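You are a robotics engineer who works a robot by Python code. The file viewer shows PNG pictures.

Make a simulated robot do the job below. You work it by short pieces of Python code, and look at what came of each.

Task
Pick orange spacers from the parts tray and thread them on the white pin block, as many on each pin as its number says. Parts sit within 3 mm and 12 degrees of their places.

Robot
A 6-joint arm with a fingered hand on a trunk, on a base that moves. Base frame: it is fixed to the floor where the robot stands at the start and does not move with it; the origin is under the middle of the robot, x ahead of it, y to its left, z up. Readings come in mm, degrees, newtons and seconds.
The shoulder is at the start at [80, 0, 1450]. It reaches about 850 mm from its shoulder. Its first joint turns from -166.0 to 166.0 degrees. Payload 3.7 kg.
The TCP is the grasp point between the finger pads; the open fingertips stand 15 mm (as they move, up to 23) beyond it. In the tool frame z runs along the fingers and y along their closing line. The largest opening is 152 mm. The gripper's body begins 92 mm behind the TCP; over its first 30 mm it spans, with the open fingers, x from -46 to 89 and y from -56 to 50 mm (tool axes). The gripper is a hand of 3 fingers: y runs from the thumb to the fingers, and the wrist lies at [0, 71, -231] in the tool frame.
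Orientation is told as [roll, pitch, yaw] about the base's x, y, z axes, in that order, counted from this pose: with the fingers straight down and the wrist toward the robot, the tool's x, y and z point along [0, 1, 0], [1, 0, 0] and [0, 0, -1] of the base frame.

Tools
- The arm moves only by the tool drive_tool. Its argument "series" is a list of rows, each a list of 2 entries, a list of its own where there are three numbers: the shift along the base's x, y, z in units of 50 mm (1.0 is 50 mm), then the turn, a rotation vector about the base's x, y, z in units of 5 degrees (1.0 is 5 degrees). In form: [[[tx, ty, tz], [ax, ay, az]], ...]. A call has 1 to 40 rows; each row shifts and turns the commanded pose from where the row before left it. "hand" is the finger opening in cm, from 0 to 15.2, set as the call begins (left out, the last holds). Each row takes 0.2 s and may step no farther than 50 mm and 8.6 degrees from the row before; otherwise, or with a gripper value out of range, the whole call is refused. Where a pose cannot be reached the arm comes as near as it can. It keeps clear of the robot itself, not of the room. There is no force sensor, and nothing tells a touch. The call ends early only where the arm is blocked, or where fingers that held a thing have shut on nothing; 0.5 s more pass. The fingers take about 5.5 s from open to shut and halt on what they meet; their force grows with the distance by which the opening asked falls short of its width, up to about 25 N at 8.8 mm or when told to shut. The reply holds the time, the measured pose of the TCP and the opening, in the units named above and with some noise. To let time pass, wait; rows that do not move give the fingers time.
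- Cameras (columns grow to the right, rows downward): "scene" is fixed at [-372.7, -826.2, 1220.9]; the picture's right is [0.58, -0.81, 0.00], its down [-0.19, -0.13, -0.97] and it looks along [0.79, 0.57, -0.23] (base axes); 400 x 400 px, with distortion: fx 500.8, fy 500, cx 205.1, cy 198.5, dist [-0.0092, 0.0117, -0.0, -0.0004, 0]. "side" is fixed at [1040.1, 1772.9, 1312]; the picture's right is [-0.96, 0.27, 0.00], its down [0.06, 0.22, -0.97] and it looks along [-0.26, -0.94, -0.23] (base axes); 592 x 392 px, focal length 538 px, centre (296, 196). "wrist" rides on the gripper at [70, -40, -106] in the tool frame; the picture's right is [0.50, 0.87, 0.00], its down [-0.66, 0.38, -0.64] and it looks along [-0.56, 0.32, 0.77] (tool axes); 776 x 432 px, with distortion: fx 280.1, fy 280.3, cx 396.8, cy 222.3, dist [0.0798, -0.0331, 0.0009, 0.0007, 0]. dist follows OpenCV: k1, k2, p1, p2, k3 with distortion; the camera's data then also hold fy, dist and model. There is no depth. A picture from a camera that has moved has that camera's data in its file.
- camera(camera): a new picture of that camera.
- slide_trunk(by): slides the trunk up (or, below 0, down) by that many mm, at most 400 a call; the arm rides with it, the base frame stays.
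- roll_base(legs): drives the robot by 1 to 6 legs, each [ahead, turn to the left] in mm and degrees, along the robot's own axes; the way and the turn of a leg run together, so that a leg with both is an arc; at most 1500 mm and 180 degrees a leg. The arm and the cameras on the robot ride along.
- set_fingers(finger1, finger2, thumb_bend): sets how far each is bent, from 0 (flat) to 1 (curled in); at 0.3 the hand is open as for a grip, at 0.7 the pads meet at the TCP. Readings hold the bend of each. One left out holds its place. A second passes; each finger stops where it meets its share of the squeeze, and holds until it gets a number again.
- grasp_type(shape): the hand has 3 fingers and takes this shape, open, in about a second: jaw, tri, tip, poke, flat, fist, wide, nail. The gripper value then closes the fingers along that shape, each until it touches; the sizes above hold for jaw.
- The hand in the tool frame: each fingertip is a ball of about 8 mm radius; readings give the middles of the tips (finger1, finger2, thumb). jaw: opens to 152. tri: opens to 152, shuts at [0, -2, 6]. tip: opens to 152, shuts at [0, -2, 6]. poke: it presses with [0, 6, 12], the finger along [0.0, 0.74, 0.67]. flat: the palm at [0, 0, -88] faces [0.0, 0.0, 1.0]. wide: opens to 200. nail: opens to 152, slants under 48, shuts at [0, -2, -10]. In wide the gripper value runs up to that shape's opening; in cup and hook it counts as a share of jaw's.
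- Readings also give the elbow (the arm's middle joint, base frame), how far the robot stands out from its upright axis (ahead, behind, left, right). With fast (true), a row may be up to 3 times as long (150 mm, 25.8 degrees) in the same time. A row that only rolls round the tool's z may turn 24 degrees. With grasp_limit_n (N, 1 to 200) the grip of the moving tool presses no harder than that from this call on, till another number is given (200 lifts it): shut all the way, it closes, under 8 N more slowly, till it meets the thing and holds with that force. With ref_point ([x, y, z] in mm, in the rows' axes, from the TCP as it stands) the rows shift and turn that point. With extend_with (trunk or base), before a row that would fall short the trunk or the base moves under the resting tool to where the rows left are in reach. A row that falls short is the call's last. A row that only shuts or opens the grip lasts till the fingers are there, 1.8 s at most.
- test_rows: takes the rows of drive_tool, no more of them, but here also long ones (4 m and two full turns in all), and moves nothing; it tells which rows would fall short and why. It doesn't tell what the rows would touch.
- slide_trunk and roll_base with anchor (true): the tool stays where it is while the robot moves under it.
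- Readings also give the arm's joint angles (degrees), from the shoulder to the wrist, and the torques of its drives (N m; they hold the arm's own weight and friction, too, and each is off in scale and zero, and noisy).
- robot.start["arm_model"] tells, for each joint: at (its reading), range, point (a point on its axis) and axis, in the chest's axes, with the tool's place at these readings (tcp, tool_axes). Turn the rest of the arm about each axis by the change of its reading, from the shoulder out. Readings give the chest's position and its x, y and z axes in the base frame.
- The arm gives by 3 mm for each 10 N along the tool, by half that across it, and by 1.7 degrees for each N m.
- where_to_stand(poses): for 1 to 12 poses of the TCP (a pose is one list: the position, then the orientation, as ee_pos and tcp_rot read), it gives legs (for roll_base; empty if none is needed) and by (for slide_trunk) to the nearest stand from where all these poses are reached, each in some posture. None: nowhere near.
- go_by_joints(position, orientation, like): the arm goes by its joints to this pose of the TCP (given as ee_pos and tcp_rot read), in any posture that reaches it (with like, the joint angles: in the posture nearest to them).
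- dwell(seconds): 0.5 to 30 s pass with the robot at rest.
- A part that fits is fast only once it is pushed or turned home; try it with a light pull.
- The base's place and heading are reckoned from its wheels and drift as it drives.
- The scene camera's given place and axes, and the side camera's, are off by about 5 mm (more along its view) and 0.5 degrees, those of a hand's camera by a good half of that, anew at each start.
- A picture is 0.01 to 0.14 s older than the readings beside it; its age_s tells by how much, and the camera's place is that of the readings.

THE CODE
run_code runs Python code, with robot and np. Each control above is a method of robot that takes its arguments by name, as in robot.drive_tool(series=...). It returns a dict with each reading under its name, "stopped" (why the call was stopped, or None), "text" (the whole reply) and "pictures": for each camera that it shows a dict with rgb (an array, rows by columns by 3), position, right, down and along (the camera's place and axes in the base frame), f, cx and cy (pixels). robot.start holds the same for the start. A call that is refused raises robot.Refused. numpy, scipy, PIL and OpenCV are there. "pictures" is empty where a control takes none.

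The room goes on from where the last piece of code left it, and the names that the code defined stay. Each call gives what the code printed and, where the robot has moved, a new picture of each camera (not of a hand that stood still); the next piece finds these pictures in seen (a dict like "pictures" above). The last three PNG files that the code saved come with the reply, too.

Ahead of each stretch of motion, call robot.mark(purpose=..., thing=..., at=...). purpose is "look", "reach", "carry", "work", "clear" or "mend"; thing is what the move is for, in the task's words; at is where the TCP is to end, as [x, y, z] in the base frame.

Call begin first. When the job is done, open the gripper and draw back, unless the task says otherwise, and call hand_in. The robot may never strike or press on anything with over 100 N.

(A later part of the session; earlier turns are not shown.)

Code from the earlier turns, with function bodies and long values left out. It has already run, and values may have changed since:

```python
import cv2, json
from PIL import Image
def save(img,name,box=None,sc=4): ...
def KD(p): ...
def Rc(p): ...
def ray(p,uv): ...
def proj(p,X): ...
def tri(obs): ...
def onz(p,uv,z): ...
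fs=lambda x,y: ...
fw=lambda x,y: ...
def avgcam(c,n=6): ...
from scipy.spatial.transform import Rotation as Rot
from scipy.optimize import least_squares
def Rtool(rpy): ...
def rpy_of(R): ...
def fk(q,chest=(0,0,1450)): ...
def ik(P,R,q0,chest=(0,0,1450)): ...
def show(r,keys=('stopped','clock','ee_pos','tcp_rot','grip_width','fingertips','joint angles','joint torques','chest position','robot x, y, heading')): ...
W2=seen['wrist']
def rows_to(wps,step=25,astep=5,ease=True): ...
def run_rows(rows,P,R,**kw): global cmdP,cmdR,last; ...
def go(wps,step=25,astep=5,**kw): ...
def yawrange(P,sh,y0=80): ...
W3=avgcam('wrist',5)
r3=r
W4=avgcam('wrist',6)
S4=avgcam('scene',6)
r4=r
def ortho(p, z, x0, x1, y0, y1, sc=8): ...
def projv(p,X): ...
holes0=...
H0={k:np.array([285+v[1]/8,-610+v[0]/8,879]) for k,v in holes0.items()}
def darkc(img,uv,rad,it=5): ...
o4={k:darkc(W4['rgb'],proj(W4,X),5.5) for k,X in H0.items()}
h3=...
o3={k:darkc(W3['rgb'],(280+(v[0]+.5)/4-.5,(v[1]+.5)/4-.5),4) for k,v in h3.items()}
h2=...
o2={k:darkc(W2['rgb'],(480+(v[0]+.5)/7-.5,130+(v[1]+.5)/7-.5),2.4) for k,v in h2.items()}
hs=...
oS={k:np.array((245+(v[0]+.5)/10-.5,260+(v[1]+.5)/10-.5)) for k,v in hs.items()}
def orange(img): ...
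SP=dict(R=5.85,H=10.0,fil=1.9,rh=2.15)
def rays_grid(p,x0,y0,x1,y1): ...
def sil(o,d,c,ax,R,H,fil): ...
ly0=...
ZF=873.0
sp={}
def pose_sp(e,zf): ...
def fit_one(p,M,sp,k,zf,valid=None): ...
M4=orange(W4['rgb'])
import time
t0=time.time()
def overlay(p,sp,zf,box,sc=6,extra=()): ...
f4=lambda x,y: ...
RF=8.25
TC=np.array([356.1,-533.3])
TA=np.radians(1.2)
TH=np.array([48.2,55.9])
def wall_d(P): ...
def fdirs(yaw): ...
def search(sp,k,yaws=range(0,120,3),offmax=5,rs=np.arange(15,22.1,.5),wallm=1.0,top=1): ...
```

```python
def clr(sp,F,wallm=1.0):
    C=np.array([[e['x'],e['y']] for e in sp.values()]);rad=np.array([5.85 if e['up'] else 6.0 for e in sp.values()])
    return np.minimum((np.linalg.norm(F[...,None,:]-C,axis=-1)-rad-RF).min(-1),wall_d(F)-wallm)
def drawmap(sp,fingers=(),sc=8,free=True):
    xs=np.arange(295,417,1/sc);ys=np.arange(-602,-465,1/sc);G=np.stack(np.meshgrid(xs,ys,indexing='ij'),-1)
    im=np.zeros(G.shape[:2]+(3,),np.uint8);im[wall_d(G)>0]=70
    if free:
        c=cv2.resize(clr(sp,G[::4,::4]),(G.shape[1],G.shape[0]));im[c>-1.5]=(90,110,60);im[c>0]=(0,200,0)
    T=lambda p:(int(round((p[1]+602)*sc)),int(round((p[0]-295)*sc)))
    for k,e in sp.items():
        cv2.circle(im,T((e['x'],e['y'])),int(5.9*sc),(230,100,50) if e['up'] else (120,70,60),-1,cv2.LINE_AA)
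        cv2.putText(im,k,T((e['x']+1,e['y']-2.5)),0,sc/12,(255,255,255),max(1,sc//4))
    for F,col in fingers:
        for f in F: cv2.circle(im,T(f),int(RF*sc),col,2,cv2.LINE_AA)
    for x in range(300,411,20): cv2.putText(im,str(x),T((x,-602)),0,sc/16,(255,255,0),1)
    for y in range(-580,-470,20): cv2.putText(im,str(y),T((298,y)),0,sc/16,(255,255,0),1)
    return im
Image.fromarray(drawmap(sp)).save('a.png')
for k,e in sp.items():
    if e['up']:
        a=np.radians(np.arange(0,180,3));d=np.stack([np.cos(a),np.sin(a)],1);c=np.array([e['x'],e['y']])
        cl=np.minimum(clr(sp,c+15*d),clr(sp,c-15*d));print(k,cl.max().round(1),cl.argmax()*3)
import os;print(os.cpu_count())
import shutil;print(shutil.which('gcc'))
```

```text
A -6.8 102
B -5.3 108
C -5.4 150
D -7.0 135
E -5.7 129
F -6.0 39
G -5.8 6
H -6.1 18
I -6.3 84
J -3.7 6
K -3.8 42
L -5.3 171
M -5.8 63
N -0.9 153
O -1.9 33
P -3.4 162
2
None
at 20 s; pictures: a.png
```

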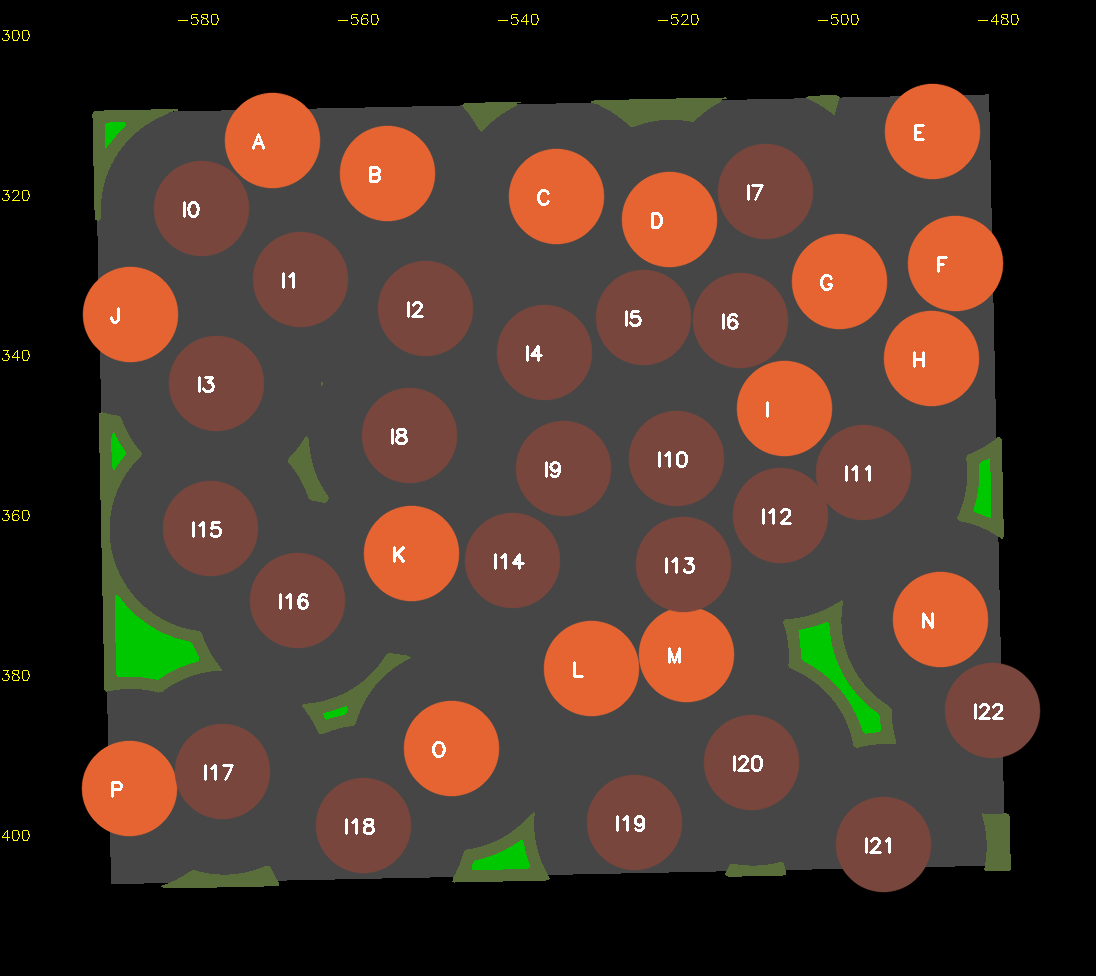

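```python
def hmin(sp,F,marg=0.):
    """lowest ball-bottom height over the floor at finger xy F"""
    C=np.array([[e['x'],e['y']] for e in sp.values()]);up=np.array([e['up'] for e in sp.values()])
    d=np.linalg.norm(F[...,None,:]-C,axis=-1)-marg
    hu=np.sqrt(np.maximum(10.15**2-np.maximum(d-3.95,0)**2,0))-.15
    hl=np.maximum(np.sqrt(np.maximum(14.2**2-d**2,0))-2.4,np.where(d<13.25,np.sqrt(np.maximum(10.15**2-np.maximum(d-3.1,0)**2,0))+1.55,0))
    h=np.where(up,hu,hl).max(-1)
    al=np.radians(38);hw=(RF-(wall_d(F)-marg)*np.sin(al))/np.cos(al)-RF
    return np.maximum(np.maximum(h,hw),0)
def search_h(sp,k,yaws=range(15,113,2),offmax=4,rs=np.arange(11,20.1,.5)):
    g=np.arange(-offmax,offmax+.1,.5);off=np.array([(a,b) for a in g for b in g if a*a+b*b<=offmax**2+1e-6]);c=np.array([sp[k]['x'],sp[k]['y']]);out=[]
    for yaw in yaws:
        for rr in rs:
            h=hmin(sp,c+off[:,None]+fdirs(yaw)[None]*rr);j=h.max(1).argmin();out.append((h[j].max().round(2),yaw,rr,c+off[j],h[j]))
    out.sort(key=lambda t:t[0]);return out
for k in 'OKLMNCB':
    print(k,*search_h(sp,k)[0])
for o in search_h(sp,'O')[:8]: print(o)
b=search_h(sp,'O')[0]
Image.fromarray(drawmap(sp,[(b[3]+fdirs(b[1])*b[2],(0,255,255))])).save('a.png')
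cmdP=np.array(r4['ee_pos'],float);cmdR=Rtool([0,0,75])
rows,P,R=rows_to([([*b[3],910],[0,0,b[1]]),([*b[3],886],None)])
print(robot.test_rows(series=rows)['text'])
```

```text
O 5.84 83 13.5 [ 387.95 -548.59] [5.61 5.84 3.82]
K 8.41 71 12.0 [ 363.08 -551.14] [8.41 7.22 7.82]
L 8.4 103 13.5 [ 375.99 -531.15] [8.4  8.26 8.34]
M 7.92 53 12.0 [ 375.24 -517.75] [7.79 7.77 7.92]
N 6.51 43 13.5 [ 375.81 -484.97] [6.3  6.47 6.51]
C 7.79 47 12.0 [ 316.96 -535.45] [7.7  7.79 5.66]
B 8.58 105 12.0 [ 316.61 -550.68] [4.7  8.29 8.58]
(np.float64(5.84), 83, np.float64(13.5), array([ 387.95, -548.59]), array([5.61, 5.84, 3.82]))
(np.float64(5.89), 81, np.float64(14.0), array([ 388.45, -549.09]), array([5.89, 4.12, 5.68]))
(np.float64(5.92), 83, np.float64(14.0), array([ 388.45, -548.59]), array([5.92, 4.2 , 5.17]))
(np.float64(5.94), 81, np.float64(13.5), array([ 387.95, -549.09]), array([5.94, 5.79, 3.81]))
(np.float64(5.96), 85, np.float64(14.0), array([ 388.45, -548.59]), array([5.96, 4.41, 5.7 ]))
(np.float64(6.01), 85, np.float64(13.5), array([ 387.95, -548.59]), array([6.01, 5.98, 5.16]))
(np.float64(6.09), 79, np.float64(13.5), array([ 387.95, -549.09]), array([6.09, 5.95, 2.65]))
(np.float64(6.25), 87, np.float64(13.5), array([ 387.95, -549.09]), array([6.03, 6.25, 5.78]))
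every row is in reach
fingertips at the last pose, as now bent (base frame): [[320.0, -498.0, 879.0], [464.0, -516.0, 878.0], [377.0, -632.0, 879.0]]
at 20 s; pictures: scene, wrist, side, a.png
```

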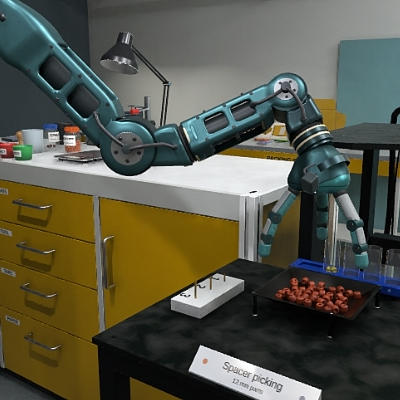

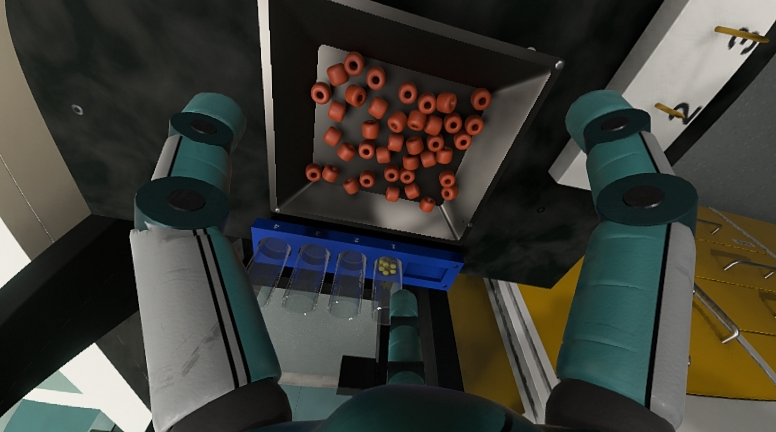

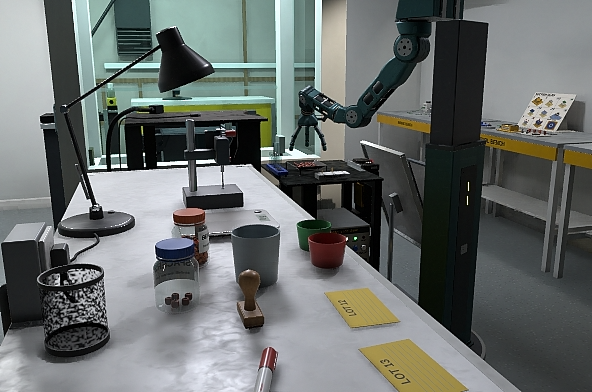

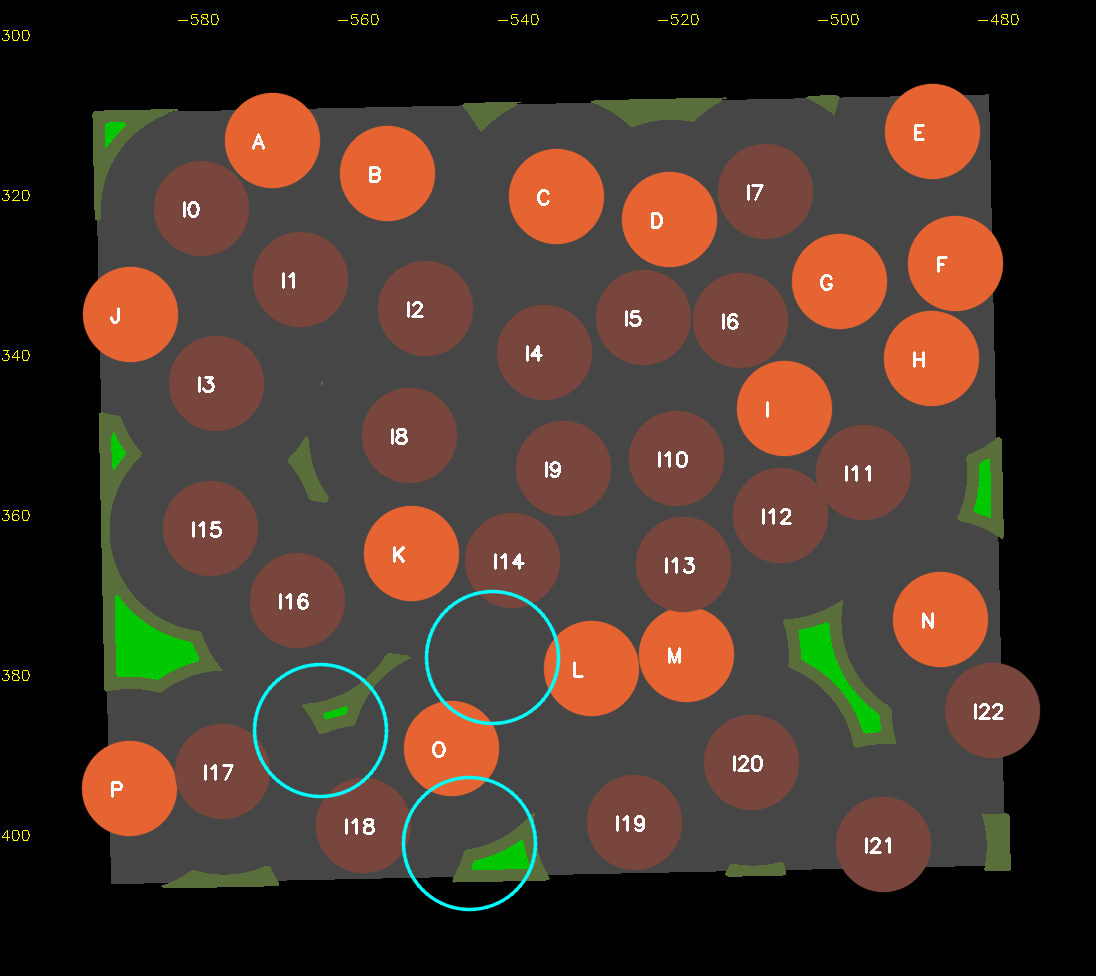

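```python
def smooth_rows(P2,rpy,n):
    R2=cmdR if rpy is None else Rtool(rpy);P2=np.array(P2,float)
    rv=Rot.from_matrix(R2@cmdR.T).as_rotvec(degrees=True)
    t=np.linspace(0,1,n+1);u=np.diff(3*t**2-2*t**3)
    return [[((P2-cmdP)*k/50).tolist(),(rv*k/5).tolist()] for k in u],P2,R2
robot.mark(purpose='reach',thing='orange spacer',at=[388,-548,887])
r=run_rows(*smooth_rows([388,-548.5,915],[0,0,83],18),hand=1.25); print(r['text'])
W5=avgcam('wrist',6);S5=avgcam('scene',6);r5=r
print(W5['position'])
save(S5['rgb'],'a.png',(270,215,390,325),9)
save(W5['rgb'],'b.png',(270,90,540,330),4)
```

```text
clock: 23.2
ee_pos: [388.0, -549.0, 912.6]
tcp_rot: [0.0, 0.3, 82.9]
grip_width: 13.9
shape: tip
bend: [0.67, 0.67, 0.66]
fingertips: [[11.5, 7.0, 5.3], [-12.4, 7.1, 6.0], [0.2, -15.1, 6.4]]
joint angles: [-7.0, 39.5, 0.0, 59.4, -28.4, -69.9, -133.3]
joint torques: [0.06, 14.33, 0.24, 4.66, -0.33, 0.38, -0.03]
elbow: [237.0, -264.0, 1137.9]
joints allow a turn about the tool's z of: [40.0, -30.0]
trunk travel left (down, up): [-740.0, 100.0]
robot x, y, heading: [55.5, 1.2, -60.2]
stands out: [697.0, 268.0, 304.0, 304.0]
chest position: [52.6, -1.1, 1380.6]
chest axes: [[0.4947, -0.8691, -0.0001], [0.8691, 0.4947, -0.0001], [0.0001, -0.0001, 1.0]]
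[ 312.8 -579.2 1018.7]
at 23 s; pictures: scene, wrist, side, a.png, b.png
```

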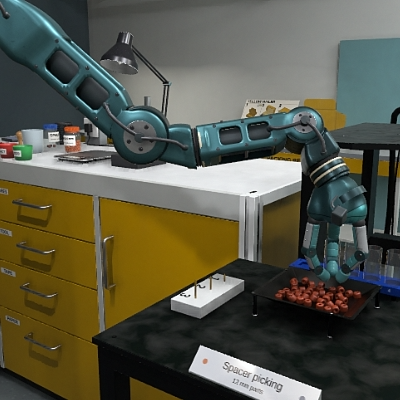

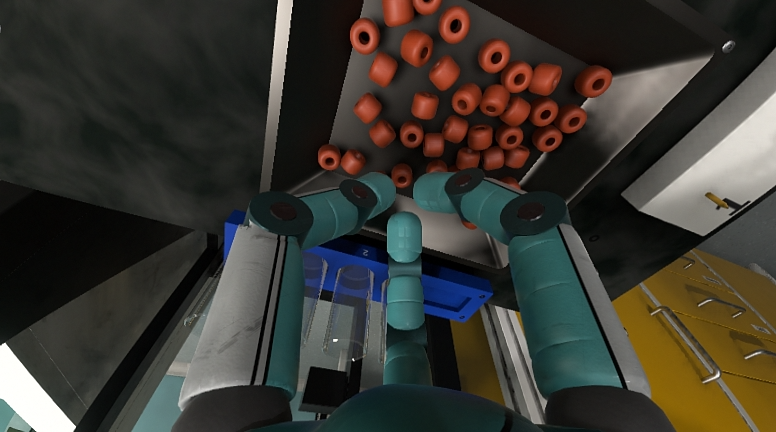

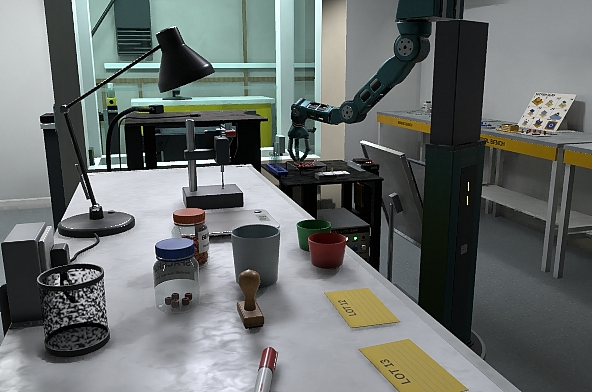

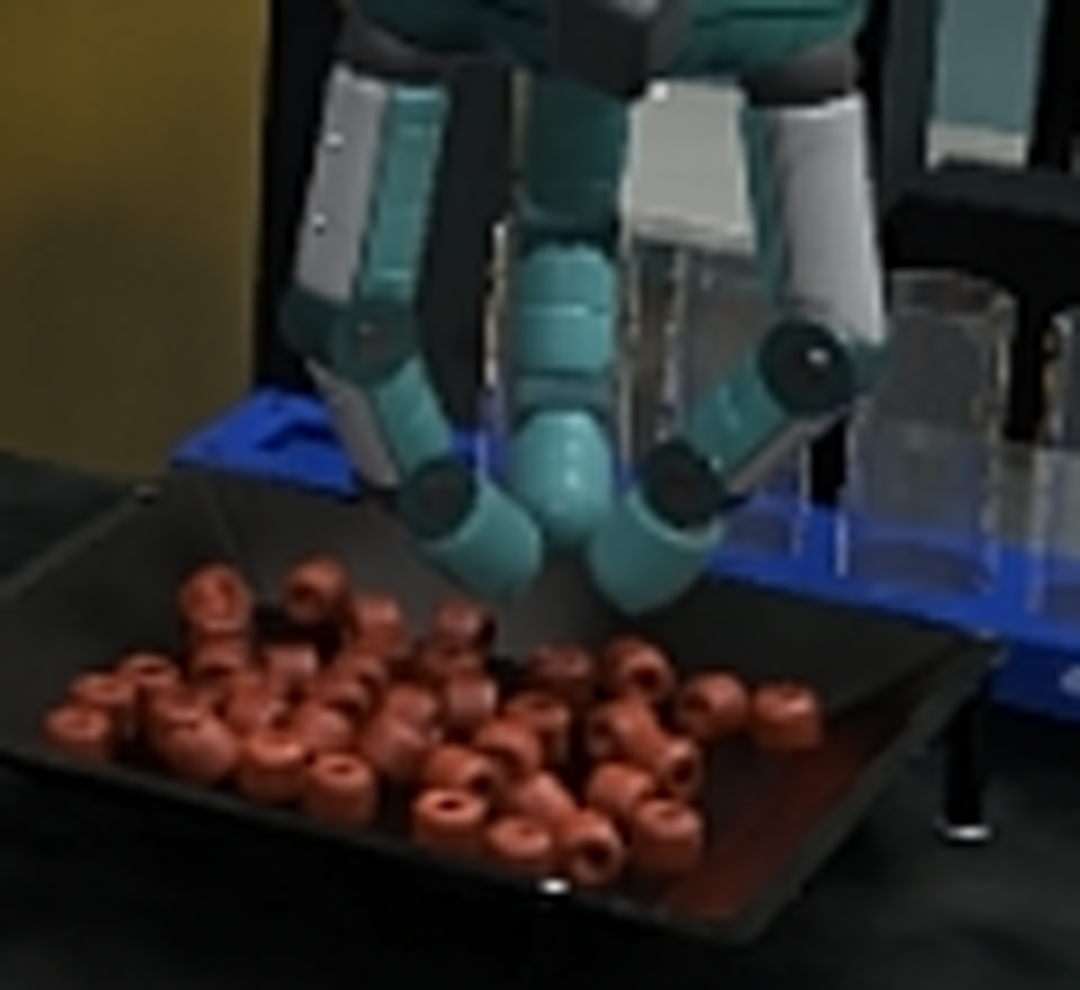

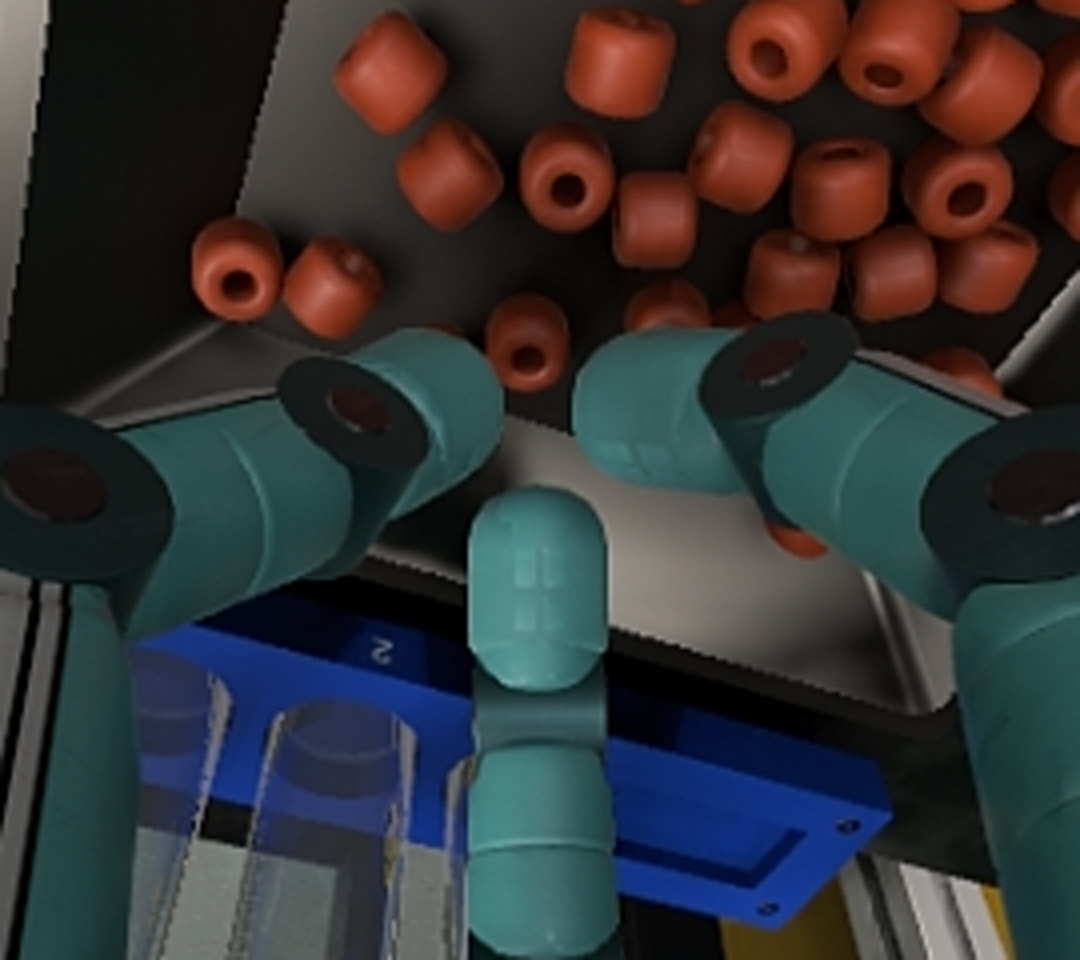

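```python
def teal(img):
    f=img.astype(np.float32); s_=f.sum(-1)+30
    a=(f[...,1]-f[...,0])/s_; b=(f[...,2]-f[...,1])/s_
    return np.clip((a-.015)/.09,0,1)*np.clip((.16-b)/.12,0,1)
CAM0=dict(W5); 
Rm=np.array([[.5,.866,0],[-.6625,.3825,-.644],[-.5577,.322,.765]]).T;u_,_,v_=np.linalg.svd(Rm);Rm=u_@v_
def mount(x):
    R=Rot.from_rotvec(np.radians(x[3:6])).as_matrix()@Rm
    return dict(f=280.1,fy=280.3,cx=396.8,cy=222.3,dist=W5['dist'],position=np.array([70,-40.4,-106])+x[:3],right=R[:,0],down=R[:,1],along=R[:,2])
m0=mount(np.zeros(6))
ims=[]
for W,rr in((W3,r3),(W5,r5)):
    box=(300,150,510,290);sc=6
    im=cv2.resize(W['rgb'][box[1]:box[3],box[0]:box[2]],None,fx=sc,fy=sc,interpolation=cv2.INTER_CUBIC).copy()
    for t in rr['fingertips']:
        t=np.array(t);d=t-m0['position'];d/=np.linalg.norm(d);u=np.cross(d,[0,0,1]);u/=np.linalg.norm(u);v=np.cross(d,u);a=np.linspace(0,6.29,50)
        P=(projv(m0,t+8.25*(np.outer(np.cos(a),u)+np.outer(np.sin(a),v)))-box[:2]+.5)*sc-.5
        cv2.polylines(im,[P.round().astype(np.int32)],True,(255,255,0),1,cv2.LINE_AA)
    ims.append(im)
Image.fromarray(ims[0]).save('a.png');Image.fromarray(ims[1]).save('b.png')
Image.fromarray((np.vstack([teal(W['rgb']) for W in(W4,W3,W5)])*255).astype(np.uint8)).save('c.png')
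```

```text
at 23 s; pictures: a.png, b.png, c.png
```

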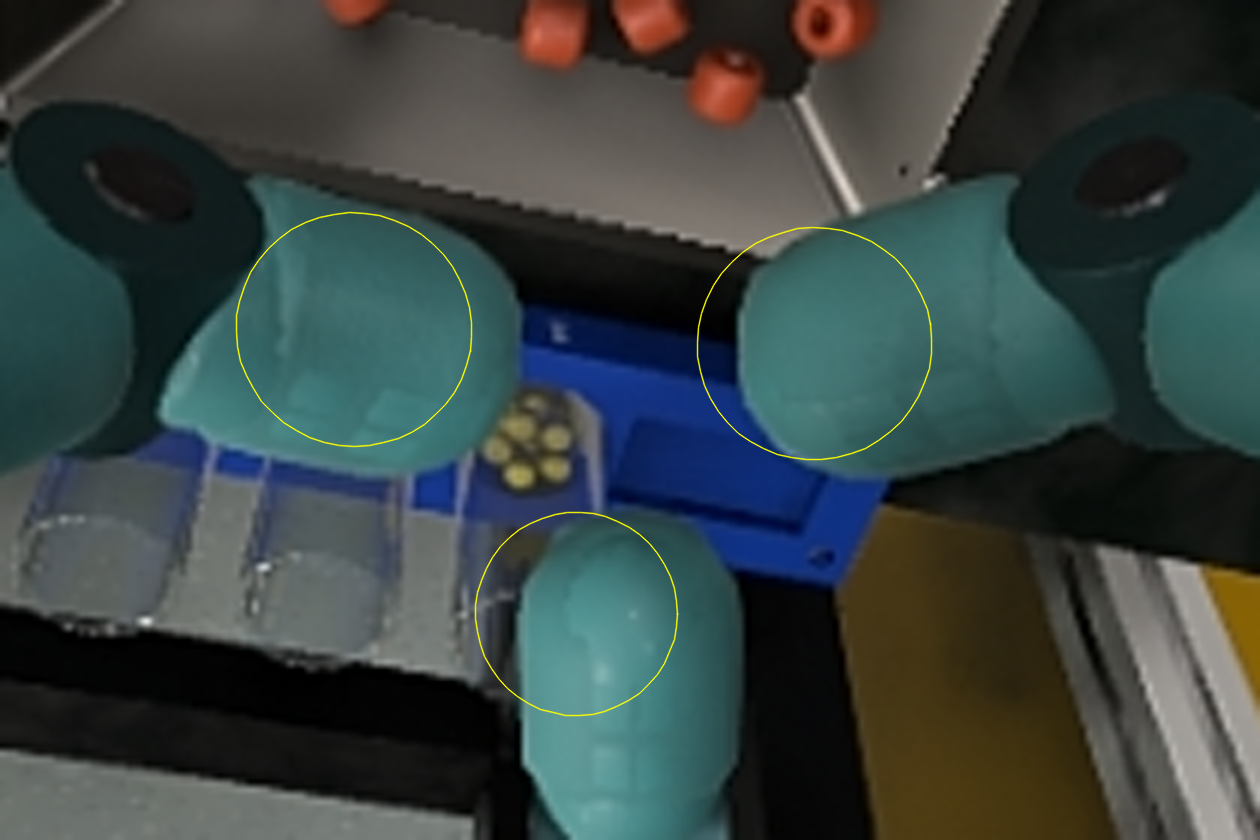

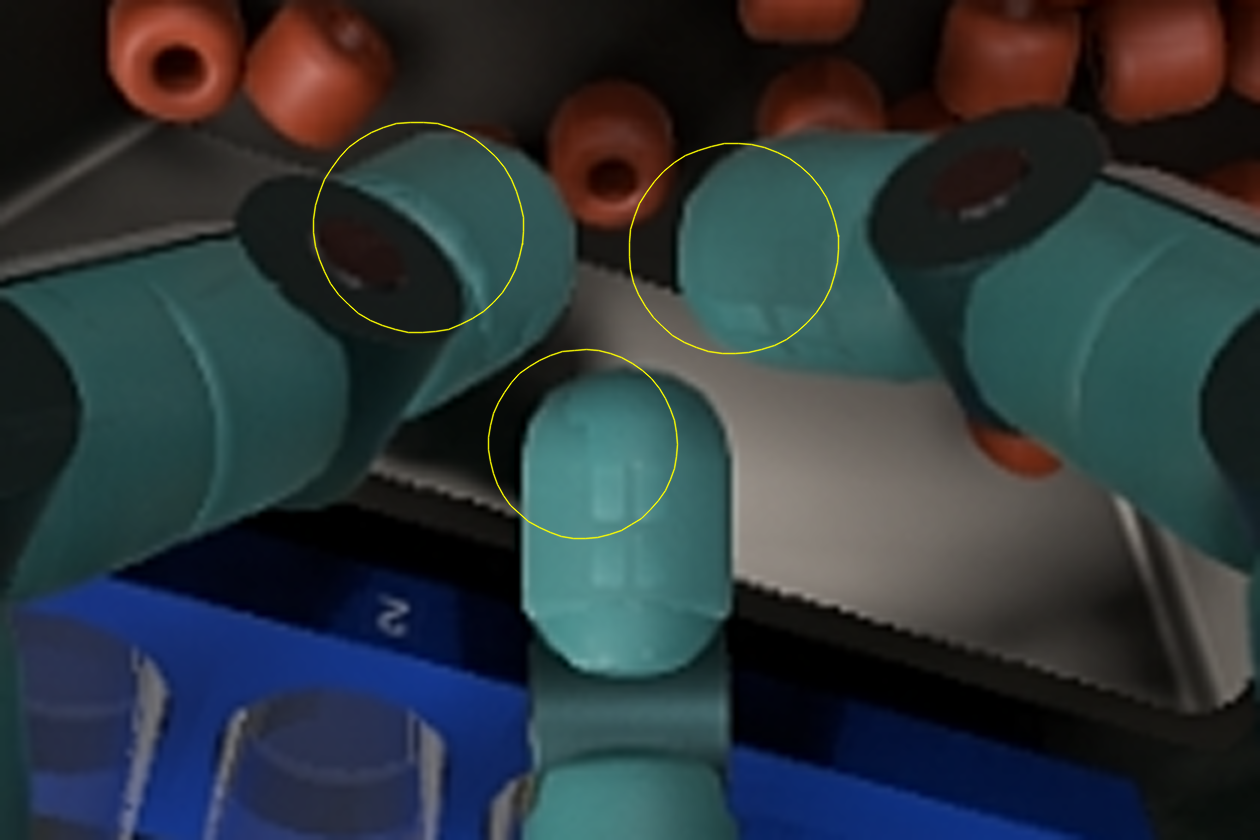

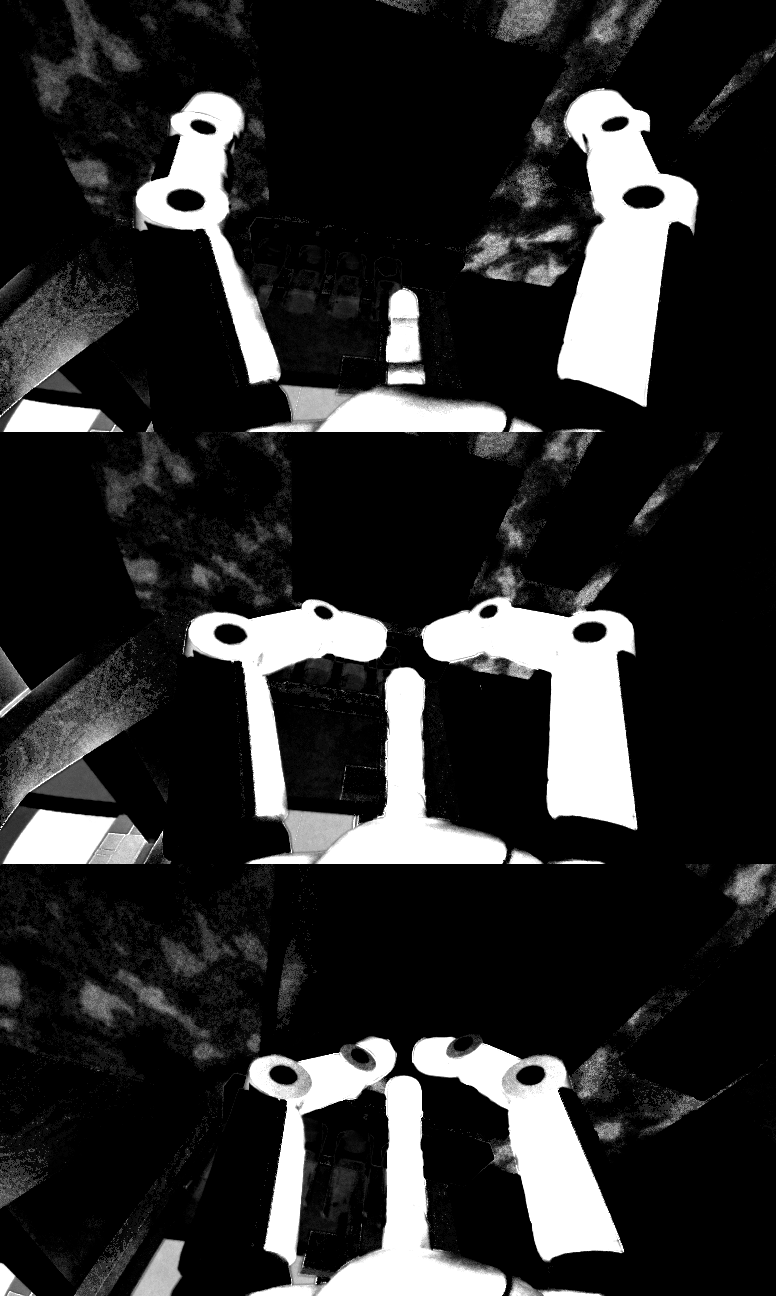

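```python
def hubc(img,uv):
    t=teal(img);m=(cv2.GaussianBlur(t,(0,0),.6)<.25).astype(np.uint8)
    n,lab,st,cen=cv2.connectedComponentsWithStats(m,connectivity=4);l=lab[int(uv[1]),int(uv[0])]
    return cen[l] if l and st[l,4]<1500 else np.array(uv,float)
hub={'W4':[(203,127),(186,200),(614,124),(643,196)],'W3':[(323,180),(230,202),(488,179),(589,200)],'W5':[(360,191),(283,211),(463,180),(533,211)]}
Ws=dict(W3=W3,W4=W4,W5=W5)
hub={k:np.array([hubc(Ws[k]['rgb'],u) for u in v]) for k,v in hub.items()};print(hub)
cv=lambda L,x0,y0,sc:(np.array(L,float)+.5)/sc-.5+[x0,y0]
edges={'W3':{2:cv([(300,190),(400,215),(450,232),(490,260),(518,310),(520,370),(490,425),(450,462),(390,474),(300,462),(220,440)],300,150,6),0:cv([(950,187),(860,214),(800,238),(760,270),(740,320),(745,390),(780,440),(830,470),(900,476),(1000,455),(1080,428)],300,150,6),1:cv([(520,740),(518,640),(530,580),(570,530),(630,510),(690,530),(730,585),(743,650),(741,750)],300,150,6)},
'W5':{2:cv([(370,163),(420,137),(470,133),(520,153),(560,190),(577,245),(566,305),(530,348),(450,397)],300,150,6),0:cv([(900,133),(790,132),(740,147),(700,185),(678,245),(686,305),(720,345),(780,368),(900,380)],300,150,6),1:cv([(523,590),(523,470),(540,415),(580,382),(625,370),(675,382),(712,415),(730,470),(732,590)],300,150,6)},
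'W4':{2:cv([(385,170),(440,100),(490,75),(580,82),(660,115),(720,175),(755,245)],120,80,6),0:cv([(385,405),(350,368),(300,358),(230,375),(180,410),(148,460),(145,505)],530,0,4),1:np.array([(403.5,289.5),(389.8,310),(417.3,310)])}}
FD=np.array([[np.cos(a),np.sin(a),0] for a in np.radians([30,150,270])]);EZ=np.array([0,0,1.])
FL={0:np.array([.5,-.866,0]),2:np.array([1.,0,0])}
def rays(p,uv):
    K,D=KD(p);xy=cv2.undistortPointsIter(np.array(uv,float)[:,None],K,D,None,None,(3,50,1e-9))[:,0]
    d=np.c_[xy,np.ones(len(xy))]@Rc(p).T;return d/np.linalg.norm(d,axis=1)[:,None]
def capsd(o,d,c,ax,Rv,n,e):
    t=(d@(c-o))[:,None]+np.linspace(-16,10,105)[None];X=o-c+d[:,None]*t[...,None]
    h=X@ax;rr=np.sqrt(np.maximum((X**2).sum(-1)-h*h,1e-9))
    return (((rr/Rv)**n+(np.maximum(h,0)/e)**n+(np.maximum(-h-14,0)/2)**n)**(1/n)*Rv-Rv).min(1)
reads=dict(W3=r3,W4=r4,W5=r5)
def chain(g,a):
    p1=g[:2]+g[2]*np.array([-np.sin(a[0]),np.cos(a[0])]);p2=p1+g[3]*np.array([-np.sin(a[1]),np.cos(a[1])]);p3=p2+g[4]*np.array([-np.sin(a[2]),np.cos(a[2])]);return p1,p2,p3
nom=dict(W3=(19.25,-10),W4=(84.3,6.2),W5=(14.5,6.1))
def hand_res(x,pr=False):
    m=mount(x[:6]);g=x[6:11];w1,w2,Rv,n,e=x[11:16];A=x[16:34].reshape(3,2,3);out=[x[:3]/4,x[3:6]/.3,[(Rv-8.8)/1,(n-2.3)/.5,(e-8.9)/.2,(g[1]+88)/10]]
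    for i,k in enumerate(('W3','W4','W5')):
        for f in range(3):
            a=A[i,int(f==2)];p1,p2,p3=chain(g,a);to3=lambda p:FD[f]*p[0]+EZ*p[1]
            er=capsd(m['position'],rays(m,edges[k][f]),to3(p3),to3(p3-p2)/g[4],Rv,n,e);out.append(er/.2)
            out.append((p3-nom[k])/.4)
            if f!=1:
                hr=(projv(m,np.array([to3(p2)+FL[f]*w2,to3(p1)+FL[f]*w1]))-(hub[k][:2] if f==2 else hub[k][2:])).ravel();out.append(hr/.5)
                if pr: print(k,f,np.degrees(a),p1,p2,p3,er.std().round(2),hr)
    return np.concatenate(out)
x0=np.r_[np.zeros(6),35,-85,52,32,20,10,9,8.8,2.3,8.9,np.radians([-30,40,75,-30,40,75,-35,-20,-5,-35,-20,-5,-10,40,50,-10,55,35])]
o=least_squares(hand_res,x0);XH=o.x;hand_res(XH,True);print(XH[:16],o.cost);print(np.sqrt(np.diag(np.linalg.inv(o.jac.T@o.jac)))[:16])
```

```text
{'W4': array([[202.68, 126.84],
       [185.14, 199.91],
       [614.84, 123.73],
       [643.55, 196.72]]), 'W3': array([[323.06, 180.25],
       [229.77, 201.73],
       [488.41, 179.19],
       [589.43, 199.81]]), 'W5': array([[359.6 , 191.7 ],
       [283.09, 210.65],
       [463.  , 180.  ],
       [530.47, 210.87]])}
W3 0 [-24.25  33.75  75.33] [ 60.08 -44.98] [ 40.02 -14.94] [18.83 -9.4 ] 0.19 [-0.66 -0.06 -0.09 -0.15]
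W3 2 [-25.05  33.78  74.66] [ 60.73 -45.27] [ 40.64 -15.25] [19.52 -9.46] 0.17 [ 0.21 -0.18 -0.11 -0.03]
W4 0 [-35.87 -18.57  -9.43] [ 68.99 -50.13] [ 80.49 -15.89] [84.08  5.71] 0.15 [-0.05  0.04 -0.04 -0.03]
W4 2 [-35.32 -19.42 -11.01] [ 68.59 -49.85] [ 80.6  -15.78] [84.78  5.71] 0.21 [-0.12  0.28  0.01 -0.18]
W5 0 [-8.59 24.78 49.9 ] [ 46.81 -41.07] [31.68 -8.27] [14.92  5.83] 0.17 [ 0.43 -0.45  0.22 -0.02]
W5 2 [-10.11  37.23  30.38] [ 48.14 -41.29] [ 26.29 -12.53] [15.21  6.37] 0.15 [-0.6   0.11  0.06  0.42]
[  0.7   -4.01  -0.5   -0.08  -0.11   0.43  39.22 -91.29  50.79  36.12
  21.9   10.13   8.04   9.26   1.92   8.71] 52.501937961376754
[0.32 0.33 0.38 0.12 0.11 0.07 2.02 5.03 5.03 0.6  0.24 0.69 0.17 0.04
 0.06 0.14]
at 23 s; pictures: none, as the robot has not moved
```

```python
MT=mount(XH[:6]);M0=mount(np.zeros(6))
def orth(R): u,_,v=np.linalg.svd(R);return u@v
def tool_from(W,rr):
    R=orth(Rc(W)@Rc(M0).T);P=W['position']-R@M0['position']
    R2=Rtool(rr['tcp_rot']);P2=np.array(rr['ee_pos'])
    return (P+P2)/2,orth(R+R2),P,P2
def cam_at(P,R,W=None,m=None):
    m=m or MT;C=R@Rc(m);p=dict(m);p.update(position=P+R@m['position'],right=C[:,0],down=C[:,1],along=C[:,2])
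    if W is not None: p['rgb']=W['rgb']
    return p
r2=dict(ee_pos=[45.5,-499.2,1122.0],tcp_rot=[0,-.1,0])
P4,R4,_,_=tool_from(W4,r4);P5,R5,_,_=tool_from(W5,r5)
c4=cam_at(P4,R4,W4);c5=cam_at(P5,R5,W5)
X0={k:onz(c4,o4[k],883) for k in o4}
o5={k:darkc(W5['rgb'],proj(c5,X0[k]),7,10) for k in 'BCDEFGHIJKOP'}
for k in o5: print(k,o5[k],proj(c5,X0[k])-o5[k],tri([(c4,o4[k]),(c5,o5[k])]))
for k in('J','K','P','M'): o2[k]=np.array((480+(h2[k][0]+.5)/7-.5,130+(h2[k][1]+.5)/7-.5))
save(W5['rgb'],'a.png',(600,20,776,260),5)
save(W3['rgb'],'b.png',(500,0,700,170),6)
save(W2['rgb'],'c.png',(560,0,720,140),7)
```

```text
B [454.97  25.64] [ 1.59 -0.91] (array([ 316.32, -557.22,  880.84]), [0.0, 0.0])
C [495.84  57.38] [ 1.61 -0.49] (array([ 319.33, -535.73,  881.02]), [0.02, 0.02])
D [518.48  78.61] [ 2.2 -0.3] (array([ 322.49, -521.34,  880.37]), [0.07, 0.07])
E [597.77  83.84] [ 2.43 -0.3 ] (array([ 311.58, -487.91,  880.64]), [0.05, 0.05])
F [573.72 121.28] [1.43 0.29] (array([ 328.08, -485.38,  881.34]), [0.11, 0.11])
G [545.1  114.18] [1.67 0.19] (array([ 330.37, -500.03,  880.97]), [0.11, 0.11])
H [549.78 141.19] [1.53 0.43] (array([ 340.19, -488.42,  880.98]), [0.14, 0.14])
I [511.19 139.28] [0.96 0.23] (array([ 346.22, -507.28,  881.6 ]), [0.08, 0.08])
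J [363.65  37.38] [ 0.21 -0.51] (array([ 333.52, -589.69,  882.25]), [0.04, 0.04])
K [411.5  137.12] [0.4 0.3] (array([ 363.82, -554.57,  882.21]), [0.09, 0.09])
O [401.39 178.92] [0.28 0.8 ] (array([ 388.37, -549.7 ,  882.12]), [0.22, 0.22])
P [328.86 160.76] [-0.39  0.64] (array([ 391.54, -589.95,  884.62]), [0.16, 0.16])
at 23 s; pictures: a.png, b.png, c.png
```

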